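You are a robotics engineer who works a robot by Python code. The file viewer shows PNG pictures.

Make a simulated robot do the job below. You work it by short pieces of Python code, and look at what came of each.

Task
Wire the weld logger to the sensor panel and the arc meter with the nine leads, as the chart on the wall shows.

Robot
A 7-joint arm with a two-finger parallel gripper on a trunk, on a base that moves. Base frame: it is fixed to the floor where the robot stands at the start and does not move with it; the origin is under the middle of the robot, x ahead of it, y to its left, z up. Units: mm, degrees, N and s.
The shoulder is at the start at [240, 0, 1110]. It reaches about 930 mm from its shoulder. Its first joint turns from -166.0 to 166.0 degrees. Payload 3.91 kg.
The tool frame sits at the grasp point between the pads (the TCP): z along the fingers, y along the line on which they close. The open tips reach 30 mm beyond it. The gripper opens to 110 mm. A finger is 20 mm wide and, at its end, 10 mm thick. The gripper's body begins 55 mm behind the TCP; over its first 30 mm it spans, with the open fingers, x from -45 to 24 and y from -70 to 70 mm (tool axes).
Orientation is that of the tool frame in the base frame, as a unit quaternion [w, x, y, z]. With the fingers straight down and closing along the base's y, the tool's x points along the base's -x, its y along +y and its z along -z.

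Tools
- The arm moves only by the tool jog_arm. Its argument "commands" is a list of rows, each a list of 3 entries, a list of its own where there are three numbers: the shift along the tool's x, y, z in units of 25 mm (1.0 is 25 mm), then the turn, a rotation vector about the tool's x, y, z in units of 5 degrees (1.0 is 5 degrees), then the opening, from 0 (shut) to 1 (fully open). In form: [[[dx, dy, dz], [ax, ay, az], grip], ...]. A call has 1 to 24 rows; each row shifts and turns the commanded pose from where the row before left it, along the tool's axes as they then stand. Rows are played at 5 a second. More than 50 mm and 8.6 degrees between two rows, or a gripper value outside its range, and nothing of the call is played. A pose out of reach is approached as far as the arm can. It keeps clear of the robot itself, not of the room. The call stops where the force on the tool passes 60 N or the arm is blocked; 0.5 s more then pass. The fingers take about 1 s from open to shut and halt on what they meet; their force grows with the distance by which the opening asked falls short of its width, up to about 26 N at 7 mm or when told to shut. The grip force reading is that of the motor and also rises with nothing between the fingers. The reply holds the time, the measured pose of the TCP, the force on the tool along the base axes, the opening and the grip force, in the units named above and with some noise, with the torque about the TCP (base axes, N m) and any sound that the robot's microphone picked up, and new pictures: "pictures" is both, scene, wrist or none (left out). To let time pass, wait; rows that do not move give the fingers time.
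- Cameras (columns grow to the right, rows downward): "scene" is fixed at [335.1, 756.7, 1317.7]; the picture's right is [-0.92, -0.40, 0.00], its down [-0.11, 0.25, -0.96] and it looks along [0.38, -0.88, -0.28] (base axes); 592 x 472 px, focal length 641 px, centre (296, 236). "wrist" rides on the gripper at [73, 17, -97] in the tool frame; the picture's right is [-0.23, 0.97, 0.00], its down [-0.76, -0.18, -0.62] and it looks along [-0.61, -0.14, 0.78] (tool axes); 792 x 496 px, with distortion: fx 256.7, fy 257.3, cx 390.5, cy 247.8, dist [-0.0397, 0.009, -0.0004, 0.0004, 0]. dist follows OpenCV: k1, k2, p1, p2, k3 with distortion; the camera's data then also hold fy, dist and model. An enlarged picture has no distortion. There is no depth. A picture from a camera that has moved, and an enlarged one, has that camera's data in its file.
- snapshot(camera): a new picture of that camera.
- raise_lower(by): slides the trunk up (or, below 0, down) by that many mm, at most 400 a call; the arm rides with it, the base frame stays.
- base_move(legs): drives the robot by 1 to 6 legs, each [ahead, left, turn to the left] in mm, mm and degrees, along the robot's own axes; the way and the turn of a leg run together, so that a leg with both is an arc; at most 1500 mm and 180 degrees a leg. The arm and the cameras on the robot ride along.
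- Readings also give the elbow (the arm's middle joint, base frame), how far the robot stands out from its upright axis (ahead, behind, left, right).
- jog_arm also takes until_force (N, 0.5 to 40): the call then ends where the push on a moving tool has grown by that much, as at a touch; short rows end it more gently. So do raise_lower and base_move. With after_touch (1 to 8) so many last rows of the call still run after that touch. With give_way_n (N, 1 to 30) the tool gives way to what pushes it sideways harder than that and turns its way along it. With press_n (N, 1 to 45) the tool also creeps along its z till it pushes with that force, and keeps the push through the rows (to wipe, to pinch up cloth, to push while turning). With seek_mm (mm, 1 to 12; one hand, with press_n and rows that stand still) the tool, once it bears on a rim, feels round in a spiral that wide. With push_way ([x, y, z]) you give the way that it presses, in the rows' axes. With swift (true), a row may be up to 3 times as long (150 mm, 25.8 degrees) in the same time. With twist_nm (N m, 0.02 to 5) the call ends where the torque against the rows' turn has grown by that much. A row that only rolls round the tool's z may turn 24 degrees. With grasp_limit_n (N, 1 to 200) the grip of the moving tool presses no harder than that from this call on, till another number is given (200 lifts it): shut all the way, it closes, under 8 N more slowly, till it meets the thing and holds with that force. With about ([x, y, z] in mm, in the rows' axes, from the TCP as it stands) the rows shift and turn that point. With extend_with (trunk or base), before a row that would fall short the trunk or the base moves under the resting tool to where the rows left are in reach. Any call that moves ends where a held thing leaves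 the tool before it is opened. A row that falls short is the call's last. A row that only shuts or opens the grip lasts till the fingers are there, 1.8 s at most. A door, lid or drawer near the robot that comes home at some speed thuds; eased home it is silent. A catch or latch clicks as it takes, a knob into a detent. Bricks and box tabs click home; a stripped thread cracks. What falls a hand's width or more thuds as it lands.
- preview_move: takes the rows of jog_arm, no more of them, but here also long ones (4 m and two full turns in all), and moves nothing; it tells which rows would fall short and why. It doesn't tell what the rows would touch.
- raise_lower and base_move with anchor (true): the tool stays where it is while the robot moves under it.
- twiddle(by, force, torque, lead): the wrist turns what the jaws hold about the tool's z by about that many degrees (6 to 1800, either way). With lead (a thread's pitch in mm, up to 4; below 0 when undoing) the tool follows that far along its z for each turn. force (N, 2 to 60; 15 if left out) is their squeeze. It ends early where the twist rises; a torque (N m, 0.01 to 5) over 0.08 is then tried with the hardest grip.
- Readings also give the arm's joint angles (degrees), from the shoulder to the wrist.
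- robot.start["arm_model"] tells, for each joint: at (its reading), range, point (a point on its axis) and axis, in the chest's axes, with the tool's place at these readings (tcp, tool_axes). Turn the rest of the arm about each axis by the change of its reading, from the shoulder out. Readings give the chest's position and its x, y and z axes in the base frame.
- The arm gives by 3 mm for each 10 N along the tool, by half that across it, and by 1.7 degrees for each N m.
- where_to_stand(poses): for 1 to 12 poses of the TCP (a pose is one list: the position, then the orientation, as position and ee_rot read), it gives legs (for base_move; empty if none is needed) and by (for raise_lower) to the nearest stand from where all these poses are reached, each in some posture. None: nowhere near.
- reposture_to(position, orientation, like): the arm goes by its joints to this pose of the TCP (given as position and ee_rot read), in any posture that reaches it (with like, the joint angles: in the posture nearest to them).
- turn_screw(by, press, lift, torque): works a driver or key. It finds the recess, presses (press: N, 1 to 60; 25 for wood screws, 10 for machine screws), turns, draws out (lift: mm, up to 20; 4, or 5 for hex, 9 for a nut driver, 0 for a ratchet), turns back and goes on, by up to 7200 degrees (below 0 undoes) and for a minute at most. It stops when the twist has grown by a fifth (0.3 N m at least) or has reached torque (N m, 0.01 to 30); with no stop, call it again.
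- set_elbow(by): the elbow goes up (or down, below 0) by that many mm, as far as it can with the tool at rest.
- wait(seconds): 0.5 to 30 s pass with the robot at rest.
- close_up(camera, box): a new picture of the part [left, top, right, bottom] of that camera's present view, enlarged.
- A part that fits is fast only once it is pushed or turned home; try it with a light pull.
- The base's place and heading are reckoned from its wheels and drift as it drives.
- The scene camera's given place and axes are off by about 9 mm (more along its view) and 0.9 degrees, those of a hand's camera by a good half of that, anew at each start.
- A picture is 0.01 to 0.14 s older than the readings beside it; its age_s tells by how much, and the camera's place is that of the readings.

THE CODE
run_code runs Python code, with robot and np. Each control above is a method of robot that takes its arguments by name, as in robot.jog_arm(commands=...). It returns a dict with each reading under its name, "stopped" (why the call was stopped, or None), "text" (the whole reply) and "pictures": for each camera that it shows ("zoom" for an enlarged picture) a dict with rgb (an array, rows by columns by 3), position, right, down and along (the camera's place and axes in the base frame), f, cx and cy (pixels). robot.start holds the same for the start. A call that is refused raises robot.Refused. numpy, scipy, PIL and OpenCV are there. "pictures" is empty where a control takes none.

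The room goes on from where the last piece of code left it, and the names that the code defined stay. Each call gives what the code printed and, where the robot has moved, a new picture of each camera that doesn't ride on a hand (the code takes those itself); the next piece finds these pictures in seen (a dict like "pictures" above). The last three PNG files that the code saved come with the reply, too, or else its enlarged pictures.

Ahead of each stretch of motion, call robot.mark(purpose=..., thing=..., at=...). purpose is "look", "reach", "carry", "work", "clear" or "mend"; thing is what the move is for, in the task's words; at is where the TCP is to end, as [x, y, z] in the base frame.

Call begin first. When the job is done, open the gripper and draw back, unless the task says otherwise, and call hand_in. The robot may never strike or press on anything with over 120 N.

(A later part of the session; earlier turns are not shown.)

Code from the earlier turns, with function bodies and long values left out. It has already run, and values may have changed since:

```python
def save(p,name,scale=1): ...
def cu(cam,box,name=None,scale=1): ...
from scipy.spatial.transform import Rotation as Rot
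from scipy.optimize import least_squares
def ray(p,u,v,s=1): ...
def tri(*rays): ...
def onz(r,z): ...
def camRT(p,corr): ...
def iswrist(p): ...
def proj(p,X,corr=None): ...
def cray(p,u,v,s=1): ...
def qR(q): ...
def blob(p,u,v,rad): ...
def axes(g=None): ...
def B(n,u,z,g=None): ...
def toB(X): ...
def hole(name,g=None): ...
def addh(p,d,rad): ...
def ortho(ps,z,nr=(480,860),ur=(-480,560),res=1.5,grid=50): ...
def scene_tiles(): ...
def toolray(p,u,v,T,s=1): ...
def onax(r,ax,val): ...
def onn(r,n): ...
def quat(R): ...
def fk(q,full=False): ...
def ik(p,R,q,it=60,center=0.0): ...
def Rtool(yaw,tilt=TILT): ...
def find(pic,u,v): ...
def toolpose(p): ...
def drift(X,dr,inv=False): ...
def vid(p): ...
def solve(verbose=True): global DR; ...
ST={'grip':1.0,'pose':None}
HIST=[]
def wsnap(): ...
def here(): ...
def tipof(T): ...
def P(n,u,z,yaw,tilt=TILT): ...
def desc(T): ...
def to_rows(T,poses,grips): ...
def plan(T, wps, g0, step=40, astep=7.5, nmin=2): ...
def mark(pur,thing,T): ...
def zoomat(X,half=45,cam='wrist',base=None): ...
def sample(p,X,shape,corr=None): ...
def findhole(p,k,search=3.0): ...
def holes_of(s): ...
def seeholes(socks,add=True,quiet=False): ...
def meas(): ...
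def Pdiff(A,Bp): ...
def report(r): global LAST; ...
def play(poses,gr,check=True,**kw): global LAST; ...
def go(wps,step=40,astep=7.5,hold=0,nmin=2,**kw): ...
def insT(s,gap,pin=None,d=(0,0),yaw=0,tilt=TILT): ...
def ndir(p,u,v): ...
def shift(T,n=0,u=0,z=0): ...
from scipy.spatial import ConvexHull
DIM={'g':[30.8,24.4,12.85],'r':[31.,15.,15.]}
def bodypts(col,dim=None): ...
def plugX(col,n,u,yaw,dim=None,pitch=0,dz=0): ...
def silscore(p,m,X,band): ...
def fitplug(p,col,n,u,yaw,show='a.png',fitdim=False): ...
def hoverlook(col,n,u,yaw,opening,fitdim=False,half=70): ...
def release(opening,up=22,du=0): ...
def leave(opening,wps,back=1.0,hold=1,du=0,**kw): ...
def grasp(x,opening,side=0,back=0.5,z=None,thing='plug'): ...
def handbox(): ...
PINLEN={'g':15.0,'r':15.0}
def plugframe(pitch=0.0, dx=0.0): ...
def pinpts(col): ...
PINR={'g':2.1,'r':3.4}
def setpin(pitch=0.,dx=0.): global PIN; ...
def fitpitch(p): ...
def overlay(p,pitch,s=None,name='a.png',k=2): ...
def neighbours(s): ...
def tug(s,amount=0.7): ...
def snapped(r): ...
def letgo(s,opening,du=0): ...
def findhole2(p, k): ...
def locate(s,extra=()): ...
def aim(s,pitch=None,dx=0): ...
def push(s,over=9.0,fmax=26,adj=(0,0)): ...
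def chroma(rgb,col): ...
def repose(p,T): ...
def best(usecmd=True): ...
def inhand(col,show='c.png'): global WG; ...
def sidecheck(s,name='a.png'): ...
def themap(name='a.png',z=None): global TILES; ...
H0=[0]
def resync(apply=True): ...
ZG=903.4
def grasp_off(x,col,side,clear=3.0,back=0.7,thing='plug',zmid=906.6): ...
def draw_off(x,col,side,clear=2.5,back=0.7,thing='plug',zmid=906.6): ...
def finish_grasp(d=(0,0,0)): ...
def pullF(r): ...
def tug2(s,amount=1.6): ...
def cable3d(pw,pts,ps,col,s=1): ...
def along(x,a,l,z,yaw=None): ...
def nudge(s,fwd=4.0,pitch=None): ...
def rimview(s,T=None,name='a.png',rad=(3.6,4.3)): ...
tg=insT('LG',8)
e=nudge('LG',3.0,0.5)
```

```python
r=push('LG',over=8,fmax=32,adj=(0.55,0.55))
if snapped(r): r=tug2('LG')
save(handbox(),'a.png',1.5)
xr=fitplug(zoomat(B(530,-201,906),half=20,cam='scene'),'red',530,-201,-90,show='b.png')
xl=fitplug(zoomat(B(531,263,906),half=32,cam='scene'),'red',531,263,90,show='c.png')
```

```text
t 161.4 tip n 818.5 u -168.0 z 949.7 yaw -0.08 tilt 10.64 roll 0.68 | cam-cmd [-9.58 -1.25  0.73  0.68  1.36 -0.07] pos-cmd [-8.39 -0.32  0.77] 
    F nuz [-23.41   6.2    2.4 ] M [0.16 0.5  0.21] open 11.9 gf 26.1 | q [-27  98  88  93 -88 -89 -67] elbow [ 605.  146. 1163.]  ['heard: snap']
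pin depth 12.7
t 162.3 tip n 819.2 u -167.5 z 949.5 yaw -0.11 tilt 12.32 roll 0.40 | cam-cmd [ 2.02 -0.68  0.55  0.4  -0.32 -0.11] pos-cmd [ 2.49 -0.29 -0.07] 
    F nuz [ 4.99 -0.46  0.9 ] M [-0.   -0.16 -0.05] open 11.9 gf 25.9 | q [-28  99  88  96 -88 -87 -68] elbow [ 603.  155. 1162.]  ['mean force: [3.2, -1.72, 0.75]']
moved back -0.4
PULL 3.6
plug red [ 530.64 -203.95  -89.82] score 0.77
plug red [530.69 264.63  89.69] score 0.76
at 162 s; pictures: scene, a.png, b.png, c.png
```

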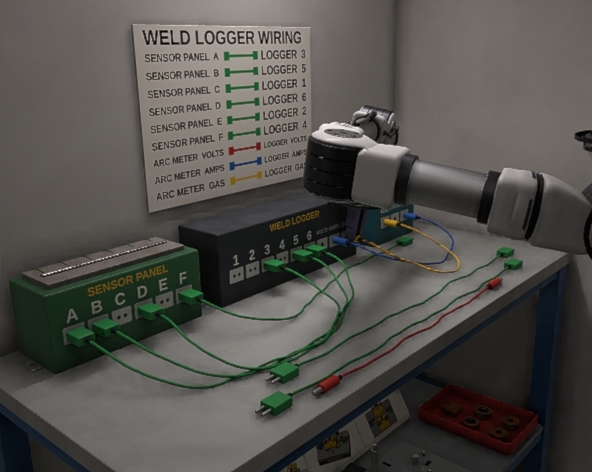

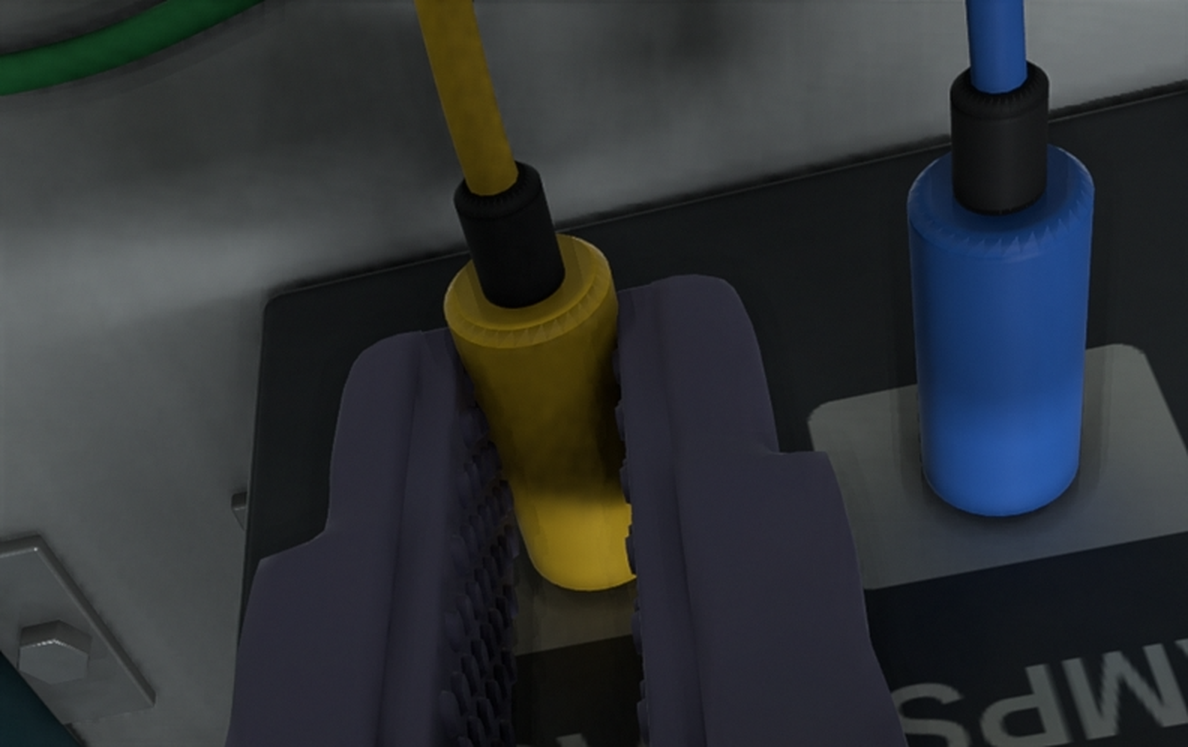

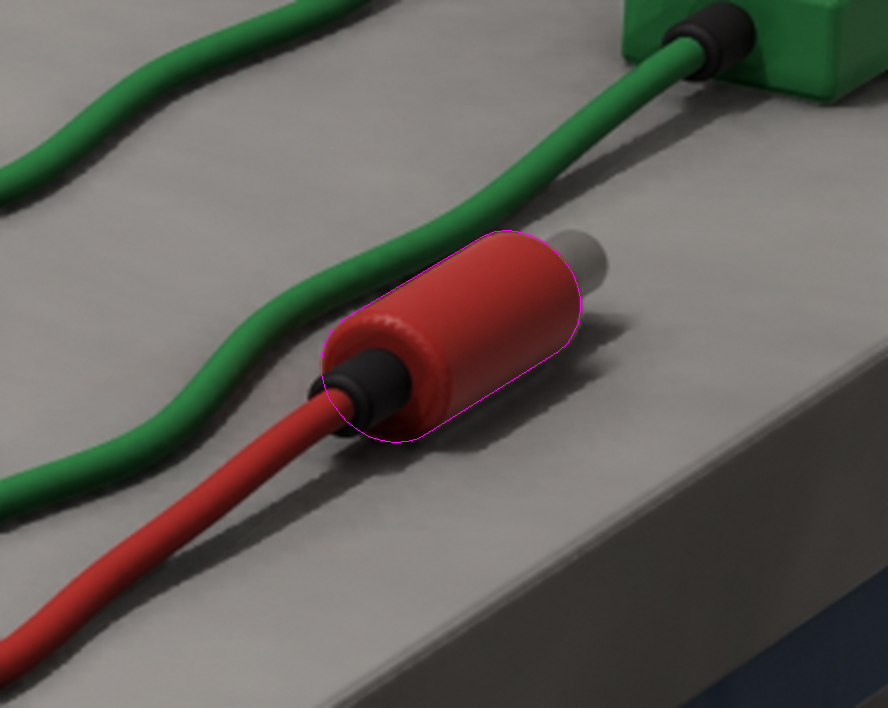

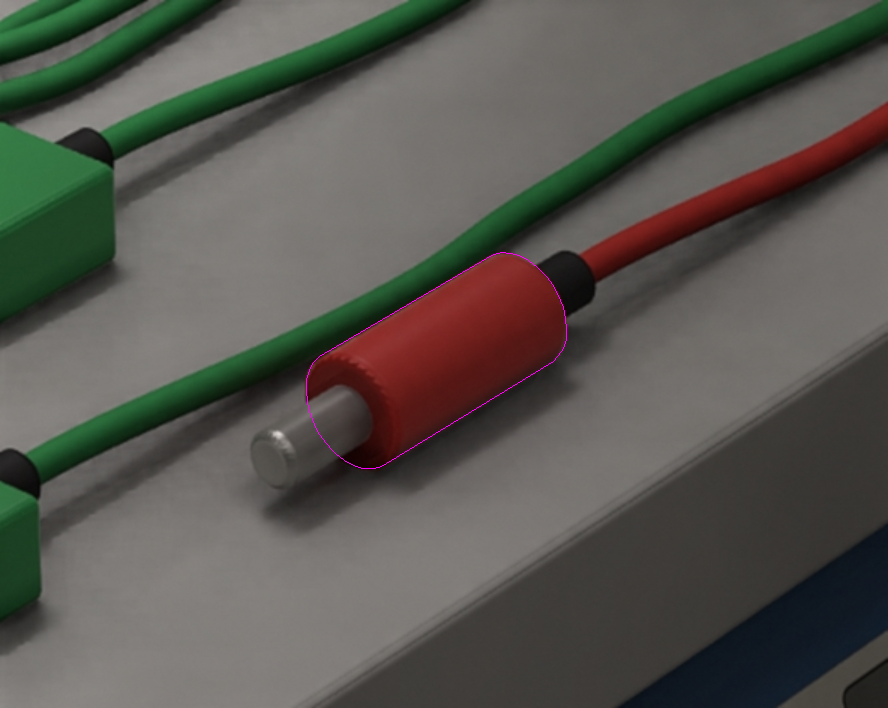

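```python
letgo('LG',22)
c=ST['cmd'];ST['thing']='red lead, right plug';n,u,yaw=xr
mark('reach',ST['thing'],P(n-6,u,ZG,yaw))
r=go([(shift(c,n=-6,z=28),22),(P(720,-180,988,-32),26),(P(565,-198,968,-80),31),(P(n-6,u+2,942,yaw),31.6)],hold=1,step=42)
x=hoverlook('red',n,u,yaw,20,half=80)
```

```text
t 163.2 tip n 816.6 u -168.0 z 947.4 yaw -0.23 tilt 11.91 roll -0.00 | cam-cmd [-1.62 -1.21 -1.52 -0.    0.09 -0.23] pos-cmd [-0.18 -1.11 -1.49] 
    F nuz [0.35 1.17 1.2 ] M [ 0.    0.02 -0.01] open 22.2 gf 0.0 | q [-28  99  88  96 -88 -87 -68] elbow [ 601.  152. 1162.]  
t 167.1 tip n 522.8 u -201.2 z 944.2 yaw -90.26 tilt 11.95 roll -0.29 | cam-cmd [-1.84  0.71  2.2   0.05  0.29 -0.44] pos-cmd [-0.12 -1.06  1.75] 
    F nuz [ 0.44 -0.07 -0.1 ] M [ 0.02  0.02 -0.02] open 31.7 gf 0.1 | q [-36  92  78 140 -98 -85 -14] elbow [ 581.  199. 1125.]  
plug red [ 528.48 -203.05  -90.14] score 0.71
at 167 s; pictures: scene, a.png
```

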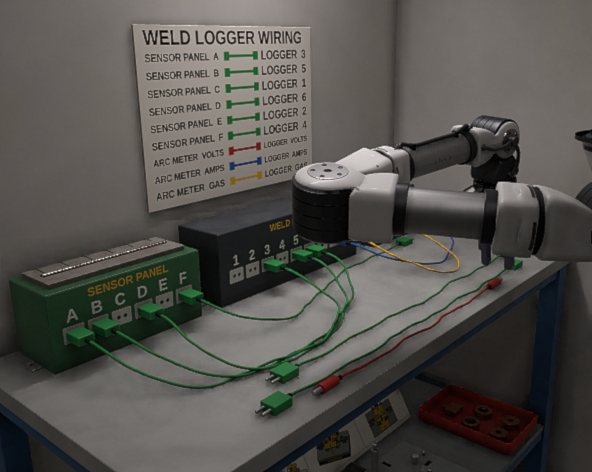

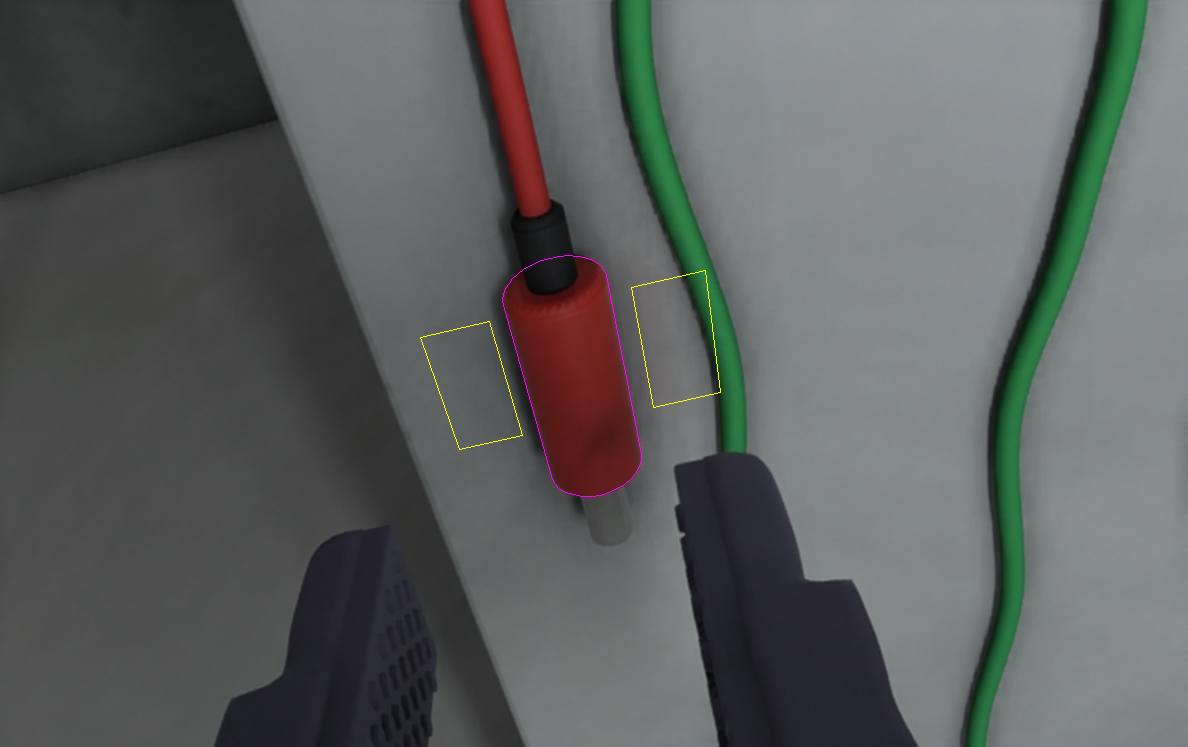

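```python
H0[0]=len(HIST)-1;resync()
def grasp_off2(x,col,side,clear=2.8,back=0.7,thing='plug',zg=None):
    n,u,yaw=x;a=np.radians(yaw);W=DIM['g' if col=='green' else 'r'][1];zg=zg or ZG
    n+=-back*np.cos(a)-side*np.sin(a);u+=-back*np.sin(a)+side*np.cos(a)
    op=W+2*(abs(side)+clear);tg=P(n,u,zg,yaw);mark('reach',thing,tg);ST['thing']=thing
    poses,gr=plan(ST['cmd'],[(P(n,u,921,yaw),op)],ST['grip'],step=20,astep=6,nmin=2)
    gr=[op/110]*len(gr)
    poses+=[P(n,u,912,yaw),P(n,u,907,yaw),P(n,u,905.5,yaw),tg,tg];gr+=[op/110]*2+[(W+3.5)/110]*2+[0]
    return play(poses,gr)
r=grasp_off2(x,'red',-3.5,thing='red lead, right plug');inhand('red')
```

```text
offset [-0.78 -0.18  1.85] [ 0.03  0.2  -0.3 ] n 1 rms 0.46750312967937563
t 169.2 tip n 527.0 u -201.8 z 905.3 yaw -90.04 tilt 12.06 roll 0.66 | cam-cmd [ 1.97  0.55  1.89 -0.06 -0.66  0.1 ] pos-cmd [3.04 0.39 1.27] 
    F nuz [2.69 1.1  9.8 ] M [ 0.05 -0.17 -0.02] open 12.0 gf 26.1 | q [-37  90  84 141 -91 -82 -14] elbow [ 579.  203. 1110.]  
in hand [1.45 0.07] score 0.45 centre [-1.78  0.09 28.59] pin [-30.49   0.09  34.7 ]
at 169 s; pictures: scene, c.png
```

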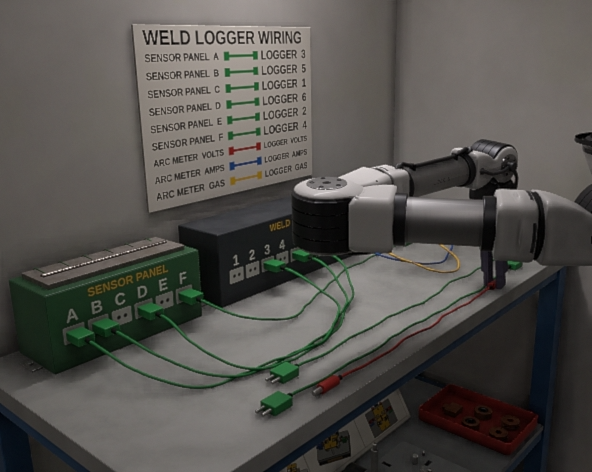

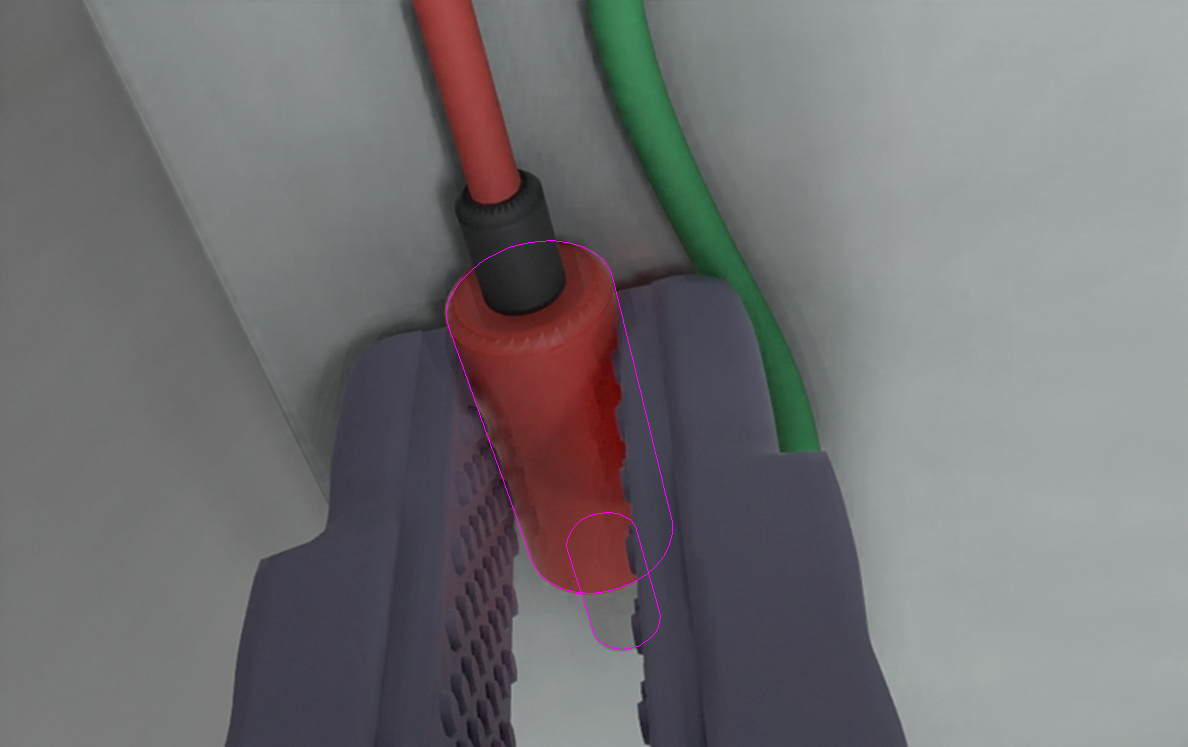

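```python
HIST[-1].pop('cmd',None)
tg=insT('MV',8);mark('carry',ST['thing']+' to arc meter VOLTS',tg)
r=go([(P(527,-214,926,-89),0),(P(527,-310,965,-84),0),(P(555,-398,1010,-68),0),(P(660,-392,1018,-40),0),(P(752,-356,980,-11),0),(P(785,-346,959,-2),0),(tg,0)],hold=1,step=38)
themap('b.png');e=aim('MV');sidecheck('MV','c.png')
```

```text
t 173.1 tip n 797.8 u -346.2 z 948.6 yaw 0.19 tilt 11.79 roll 0.22 | cam-cmd [0.11 0.24 0.29 0.22 0.21 0.19] pos-cmd [ 2.12  0.38 -1.14] 
    F nuz [-0.16 -0.16 -0.1 ] M [0.01 0.03 0.03] open 12.0 gf 25.8 | q [ -2 100  92  78 -89 -87 -76] elbow [ 626.  -10. 1167.]  
pitch [(0.75, 0.168), (9.25, 0.06), (5.75, 0.021)] -> 0.75 | holes [] rms 0.00 loc-cam [ 0.  0. -0. -0. -0. -0.] loc-cmd [0.11 0.24 0.29 0.22 0.21 0.19] 
 gap,du,dz [ 7.88 -0.33 -0.57]
px/mm 10.340349844965875
at 173 s; pictures: scene, b.png, a.png, c.png
```

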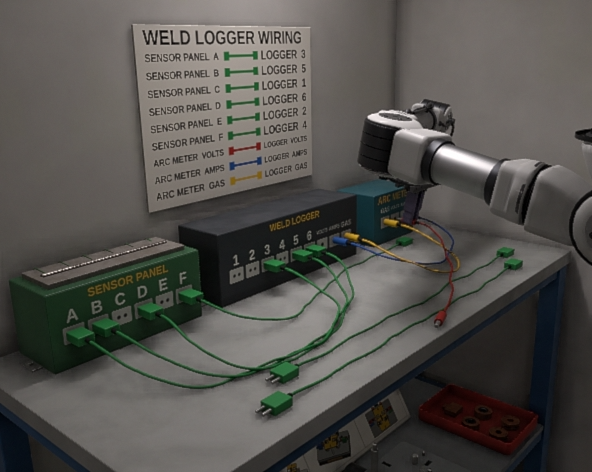

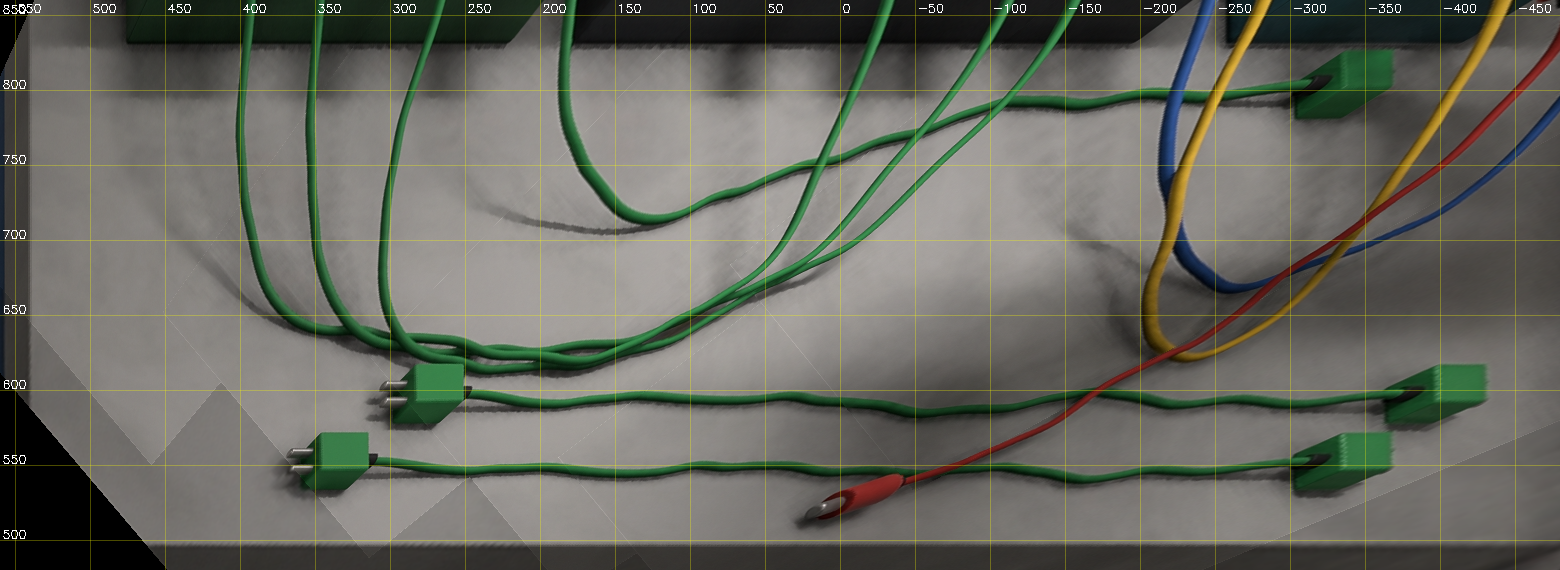

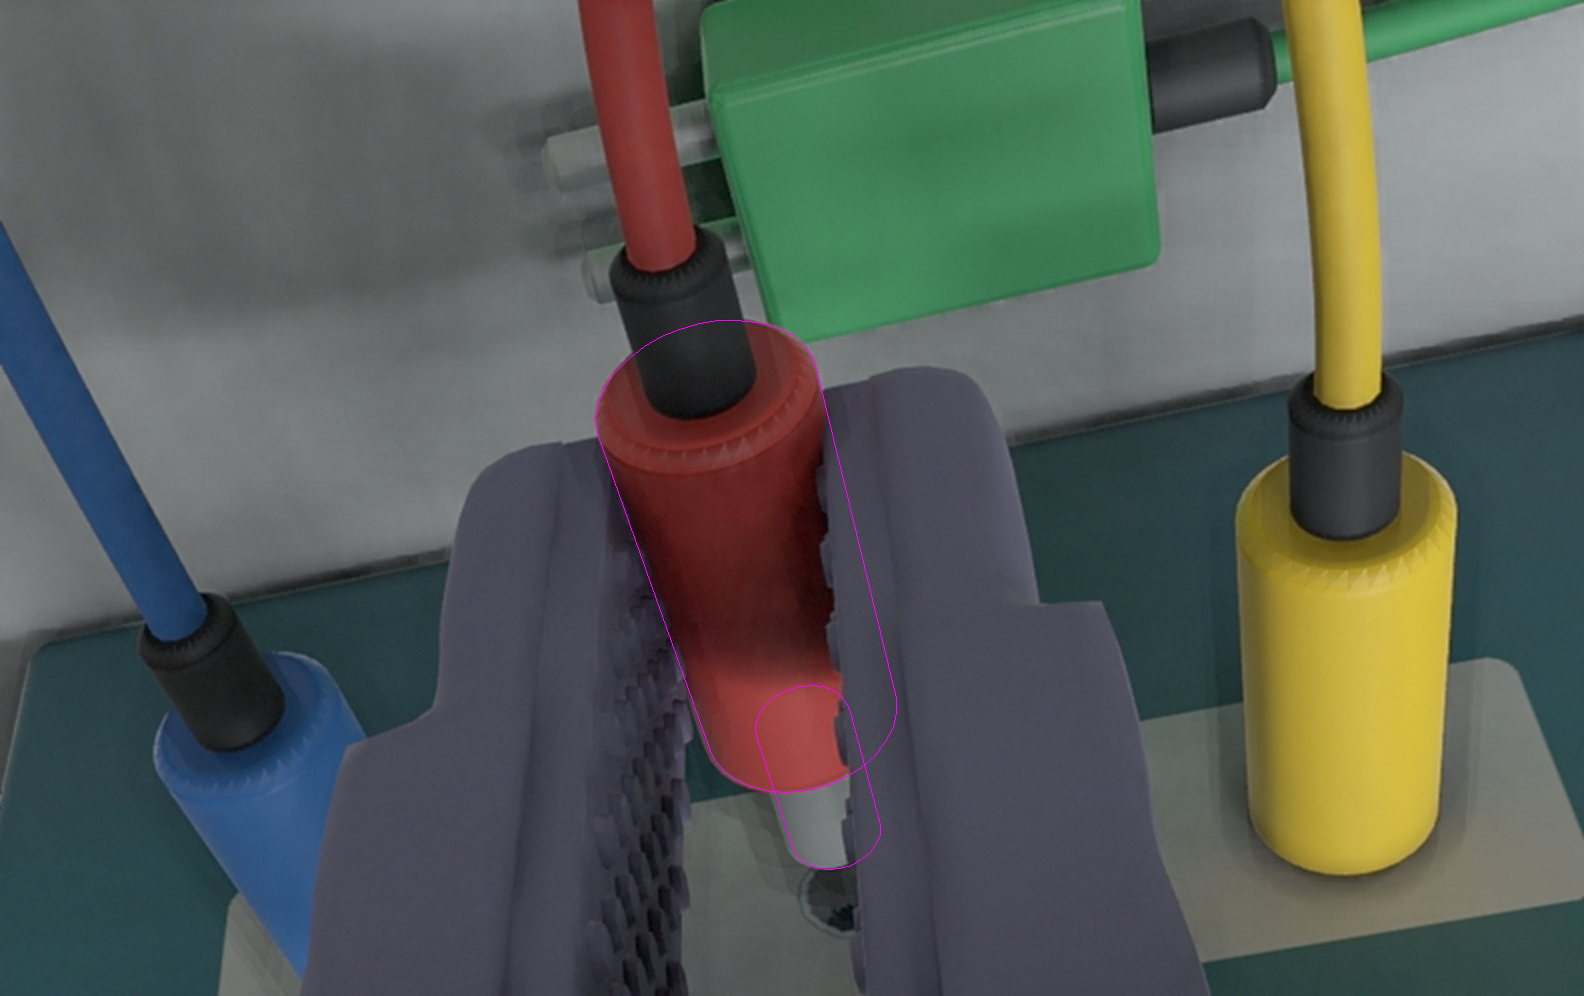

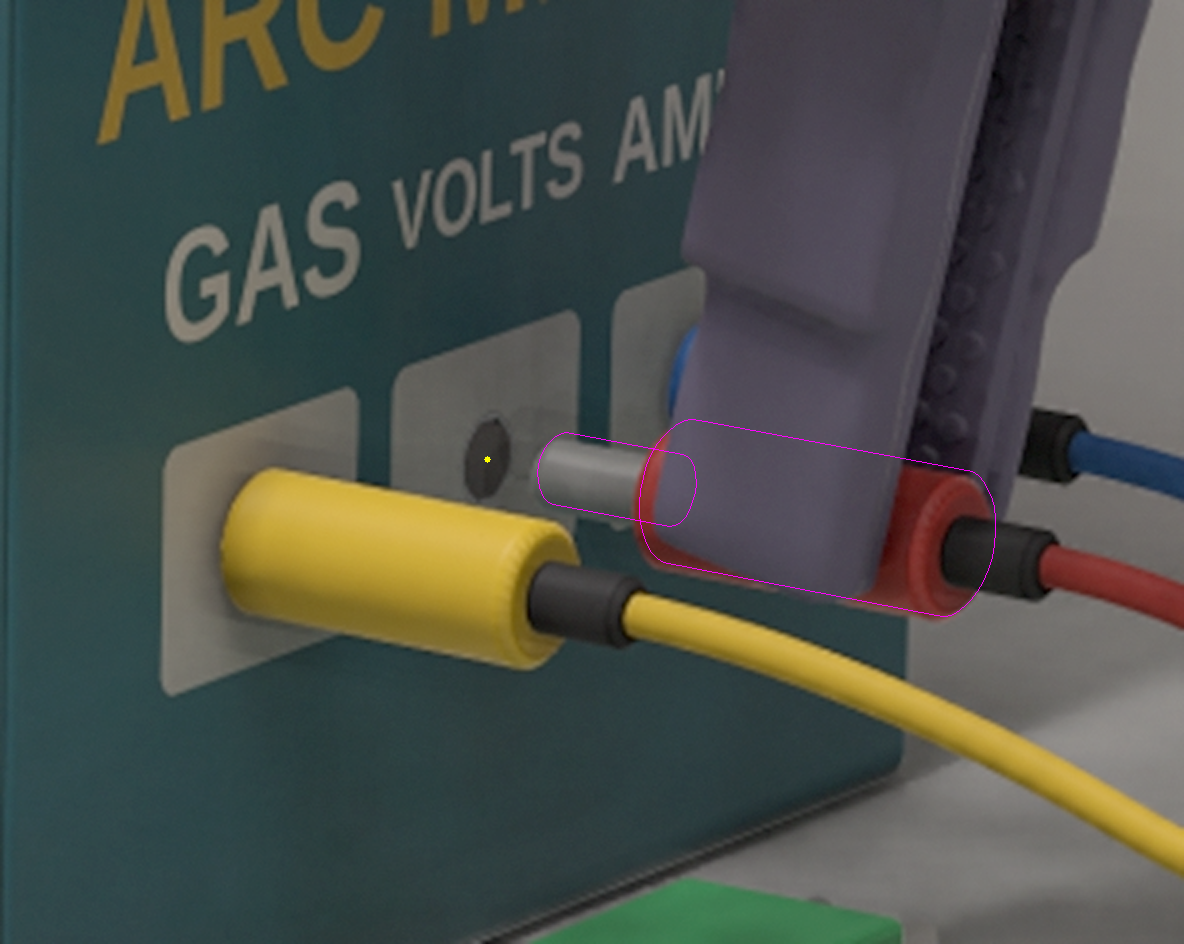

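```python
rimview('MV')
```

```text
centre [618.04 545.78] per mm n [ 2.99 10.11] u [17.11 -3.04] z [ 1.61 13.86]
at 173 s; pictures: a.png
```

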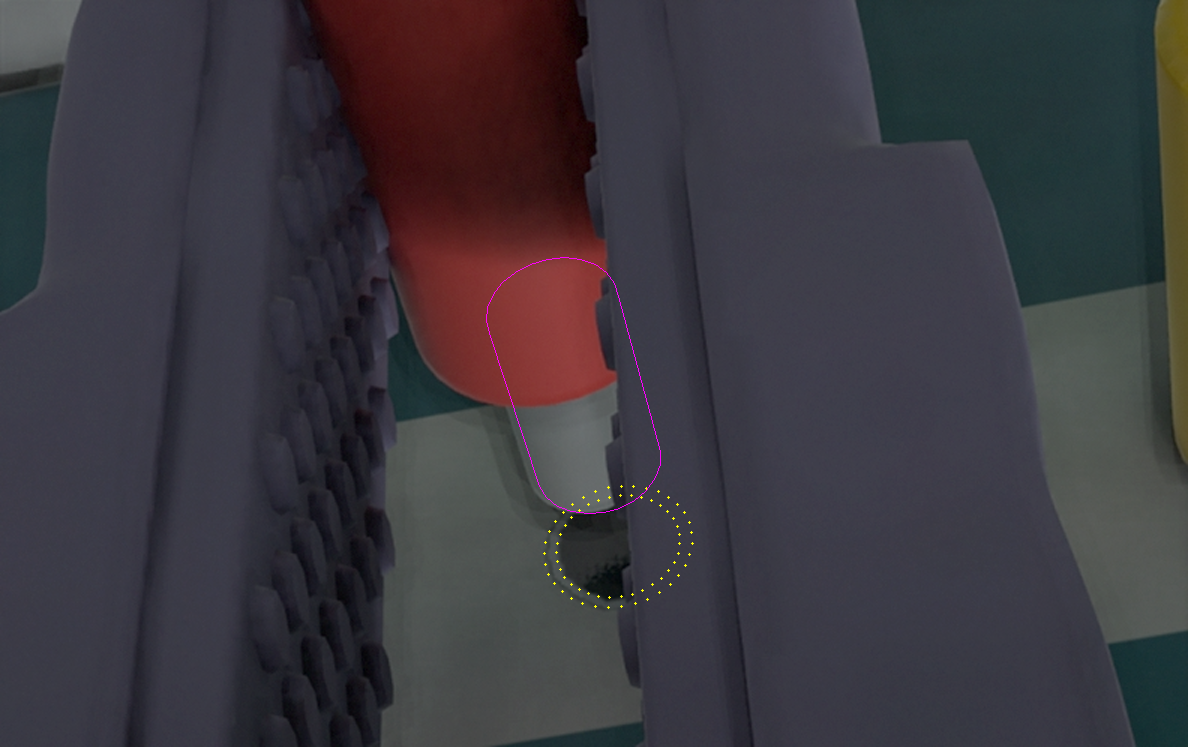

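```python
r=push('MV',over=8,fmax=32,adj=(0.45,0.4))
if snapped(r): r=tug2('MV')
save(handbox(),'a.png',1.5)
xl=fitplug(zoomat(B(532,-20,906),half=26,cam='scene'),'red',534,-20,112,show='b.png');themap('c.png')
```

```text
t 175.2 tip n 809.3 u -347.1 z 946.3 yaw -0.10 tilt 9.63 roll 0.61 | cam-cmd [-18.05  -0.85  -1.99   0.62   2.37  -0.08] pos-cmd [-17.82  -0.58  -2.52] 
    F nuz [ 0.28 -0.22  0.  ] M [-0.02  0.02 -0.01] open 12.0 gf 26.0 | q [  0  99  91  73 -90 -89 -72] elbow [ 629.  -16. 1162.] stopped in row 8: the force on the tool changed by as much as was asked; the commanded pose now lies on the row's line, as far along as the tool got ["stopped in row 8: the force on the tool changed by as much as was asked; the commanded pose now lies on the row's line, as far along as the tool got"]
pin depth 3.8
plug red [528.61 -12.3  111.83] score 0.66
at 175 s; pictures: scene, a.png, b.png, c.png
```

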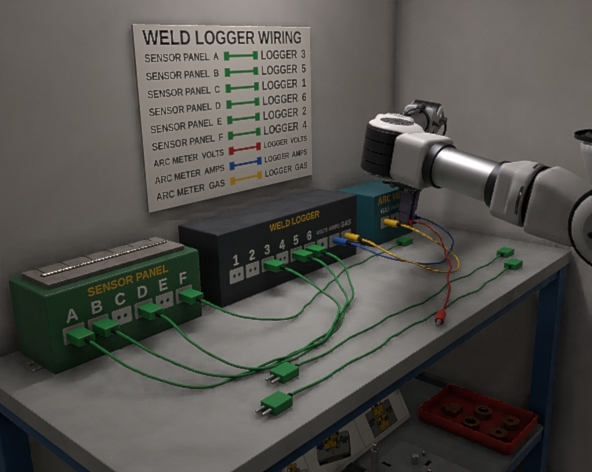

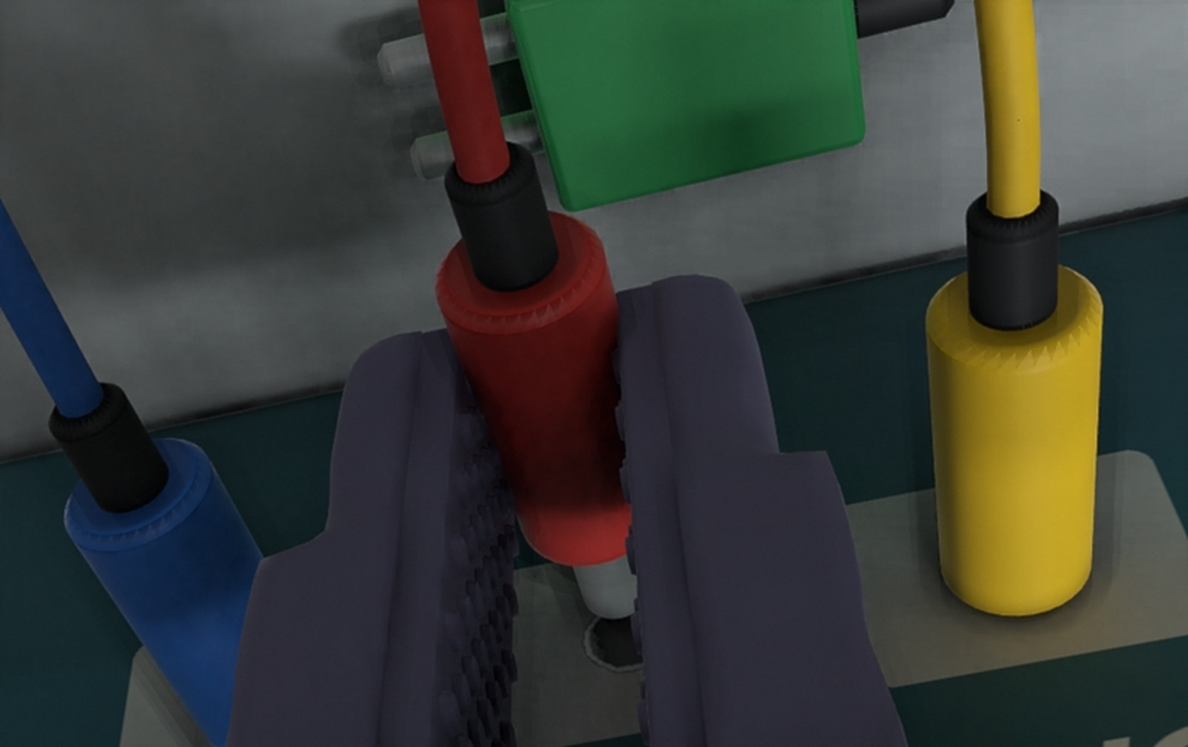

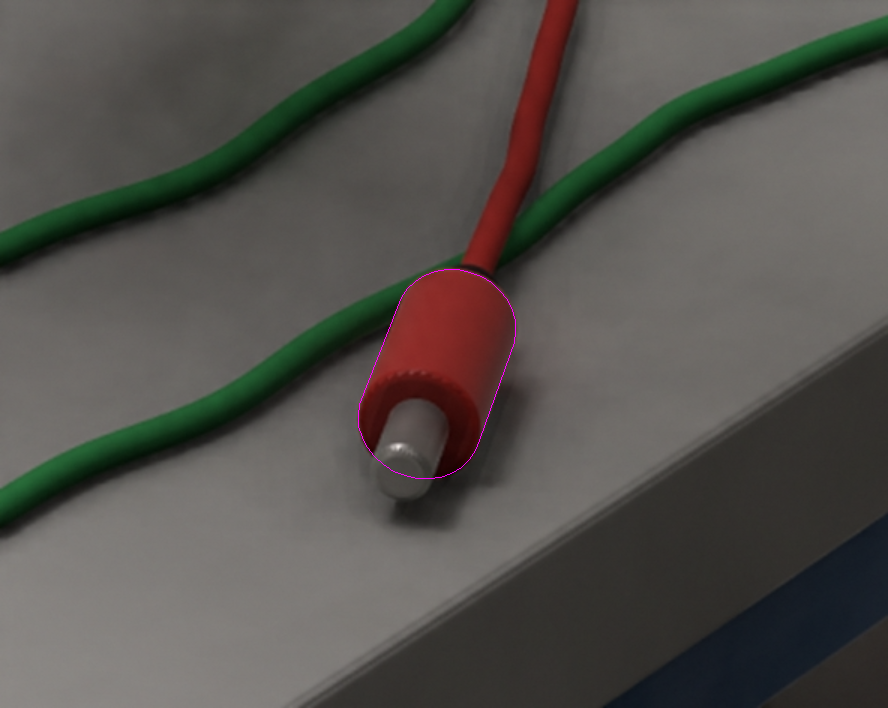

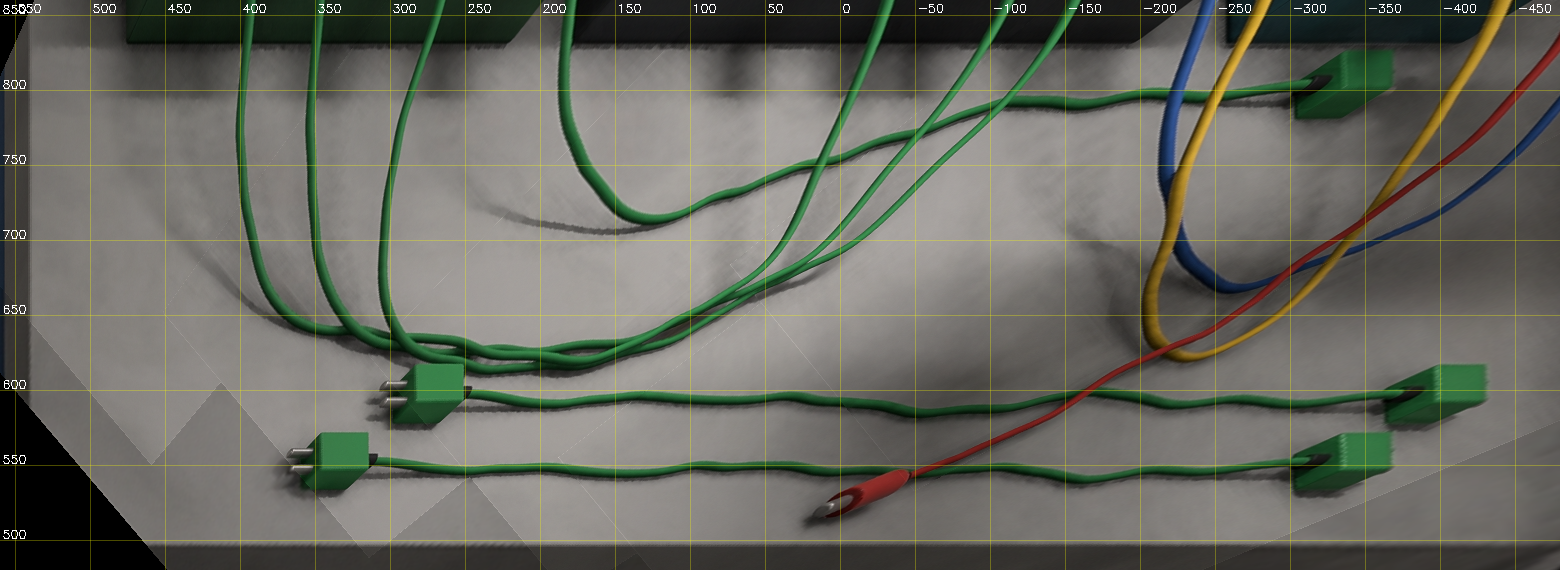

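```python
print(PINLEN,PINR)
Ts=[toolpose(wsnap()) for i in range(6)]
T=(np.mean([t[0] for t in Ts],0),Rot.from_matrix(np.array([t[1] for t in Ts])).mean().as_matrix());print(toB(tipof(T)),np.std([toB(t[0]) for t in Ts],0),Pdiff(T,ST['cmd']))
ST['loc']=T;rimview('MV');sidecheck('MV','c.png');overlay(handbox(),ST['pitch'],name='b.png')
```

```text
{'g': 15.0, 'r': 13.7} {'g': 2.1, 'r': 3.5}
[ 809.27 -347.1   946.26] [0. 0. 0.] [-0.12 -0.12  0.27 -0.04  0.   -0.04]
centre [604.62 464.8 ] per mm n [ 3.42 11.72] u [18.27 -3.47] z [ 1.66 14.06]
px/mm 10.340349844965875
at 175 s; pictures: a.png, c.png, b.png
```

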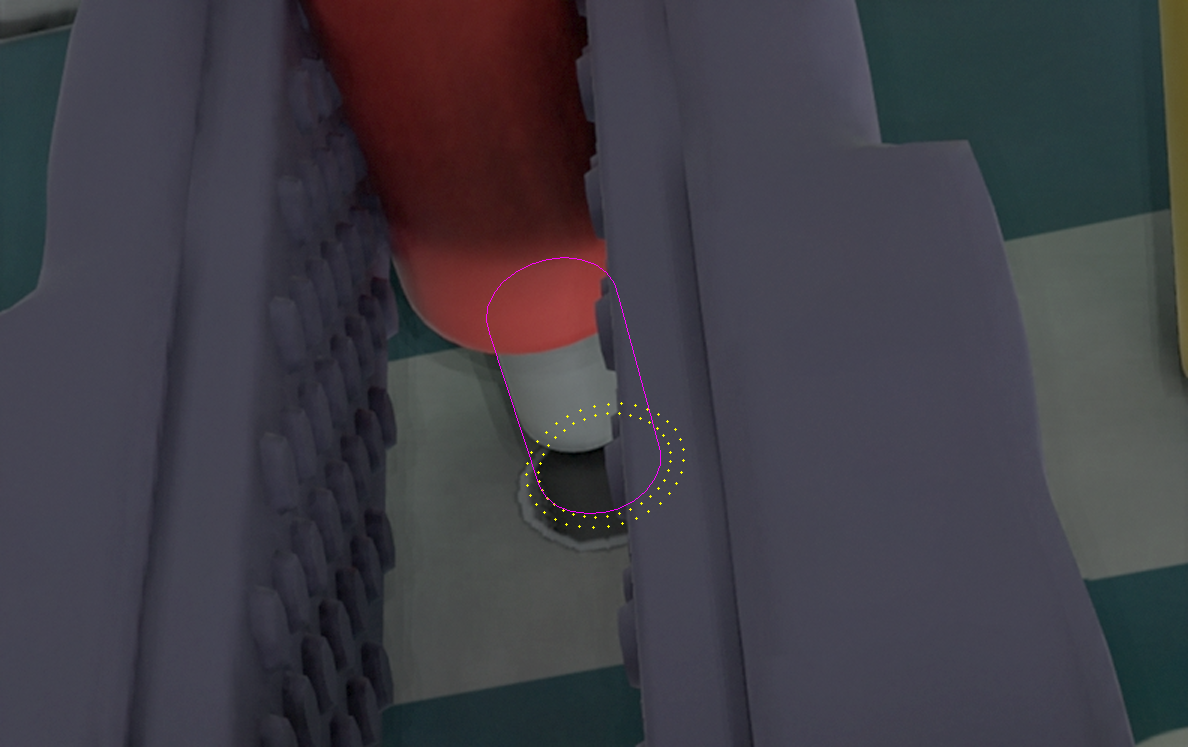

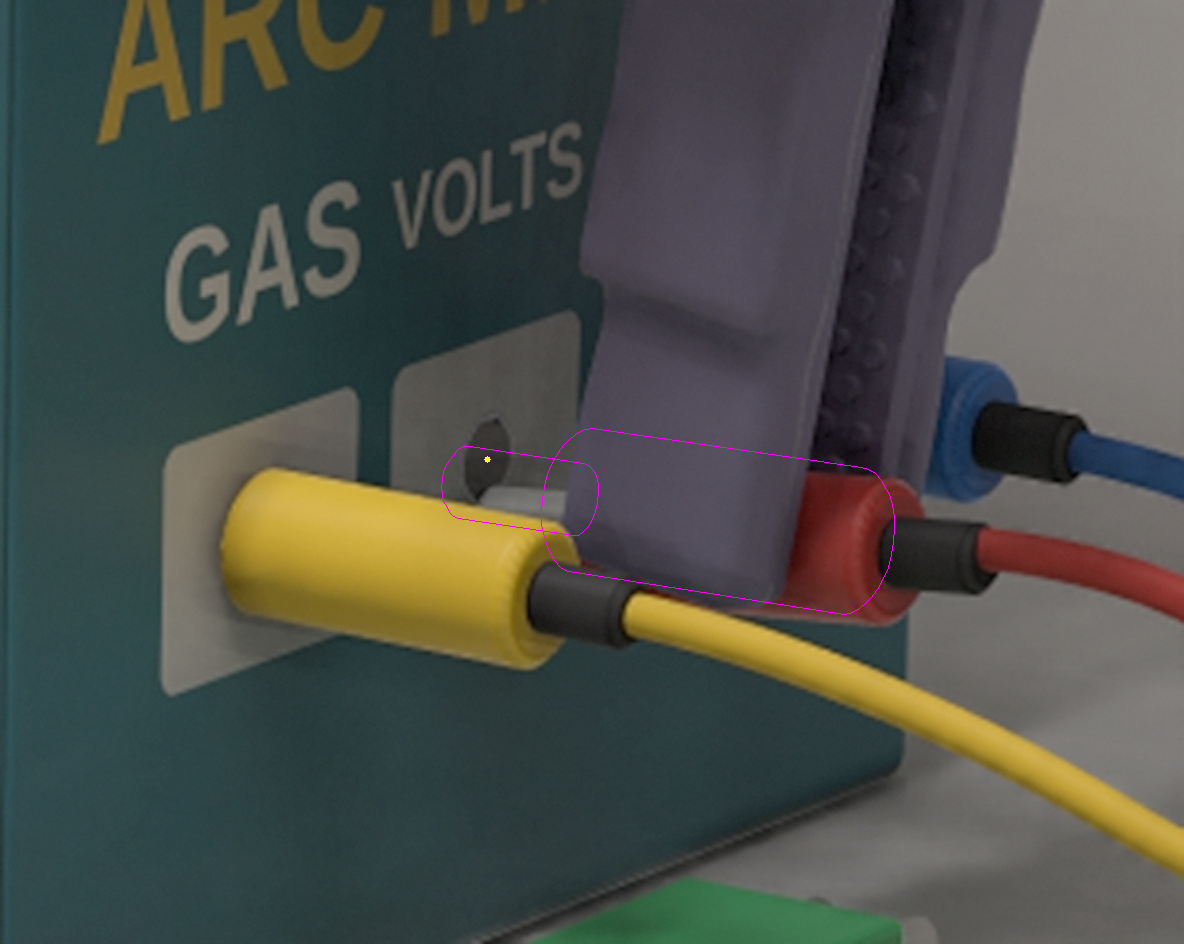

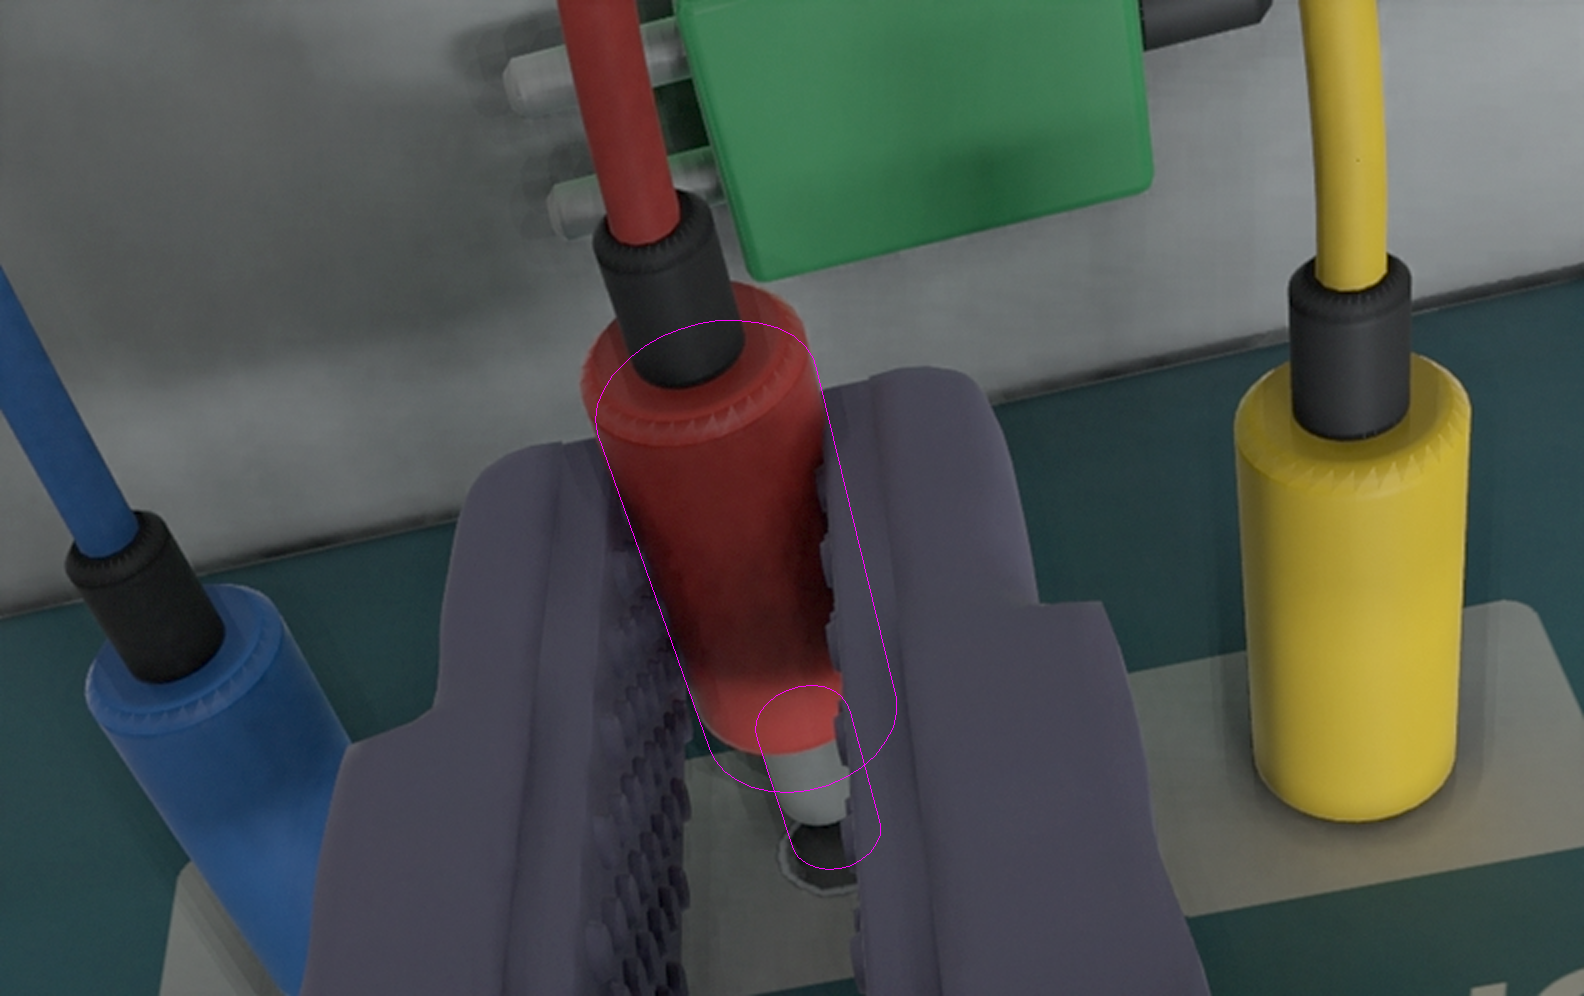

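```python
pw0=handbox();pr0=cu('wrist',[365,210,445,275]);ps0=zoomat(hole('MV')-axes()[0]*12,half=20,cam='scene');T0=T
c00,R00=plugframe(0.)
def model(x):
    Tt=shift(T0,*x[:3]);R=R00@Rot.from_euler('y',-x[5],degrees=True).as_matrix();c=c00+R00@np.array([x[3],0,x[4]])
    W=lambda pts:Tt[0]+(c+pts@R.T)@Tt[1].T
    return Tt,c,R,W(bodypts('red')),W(pinpts('red')[0])
def feats(x):
    Tt,c,R,bd,pn=model(x);pw=repose(pw0,Tt);pr=repose(pr0,Tt)
    b=proj(pw,bd)*2;q=proj(pw,pn)*2;sb=proj(ps0,bd)*2;sp=proj(ps0,pn)*2;N,U=axes();a=np.linspace(0,2*np.pi,90)
    ring=proj(pr,hole('MV')+3.75*(np.cos(a)[:,None]*U+np.sin(a)[:,None]*np.array([0,0,1.])))*1.5
    h=sp[ConvexHull(sp).vertices];top=sp[[np.argmin(sp[:24,1]),24+np.argmin(sp[24:48,1])]];ytop=top[0,1]+(520-top[0,0])*(top[1,1]-top[0,1])/(top[1,0]-top[0,0])
    return np.array([b[:,1].min(),b[:,0].min(),b[:,1].max(),q[:,1].max(),sb[:,0].max(),sb[:,1].max(),ytop,ring[:,1].max(),ring[:,0].min()])
obs=np.array([282,582,753,826,921,624,488,541,527.]);sg=np.array([2,3,2,2,3,2.5,2.5,3,3])
s=least_squares(lambda x:np.r_[(feats(x)-obs)/sg,x[:3]/1.0,x[3:]/[5,3,8]],np.zeros(6));print(s.x,feats(s.x)-obs)
Tt,c,R,bd,pn=model(s.x);pin=c+R[:,0]*(DIM['r'][0]/2+PINLEN['r']);print('centre',c,'pin',pin,'err',toB(hole('MV'))-toB(Tt[0]+Tt[1]@pin),'world pitch',np.degrees(np.arcsin((Tt[1]@R[:,0])[2])))
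```

```text
[-0.23  0.63 -1.1  -3.12 -0.32 -2.82] [ 0.47 -0.14  1.14 -1.82  0.12  1.49 -1.78 -0.42  0.1 ]
centre [ 1.34  0.09 28.25] pin [-27.04   0.09  35.76] err [-0.19  0.01  6.02] world pitch -5.1833174781864075
at 175 s; pictures: 797_zoom.png, 798_zoom.png, 799_zoom.png
```

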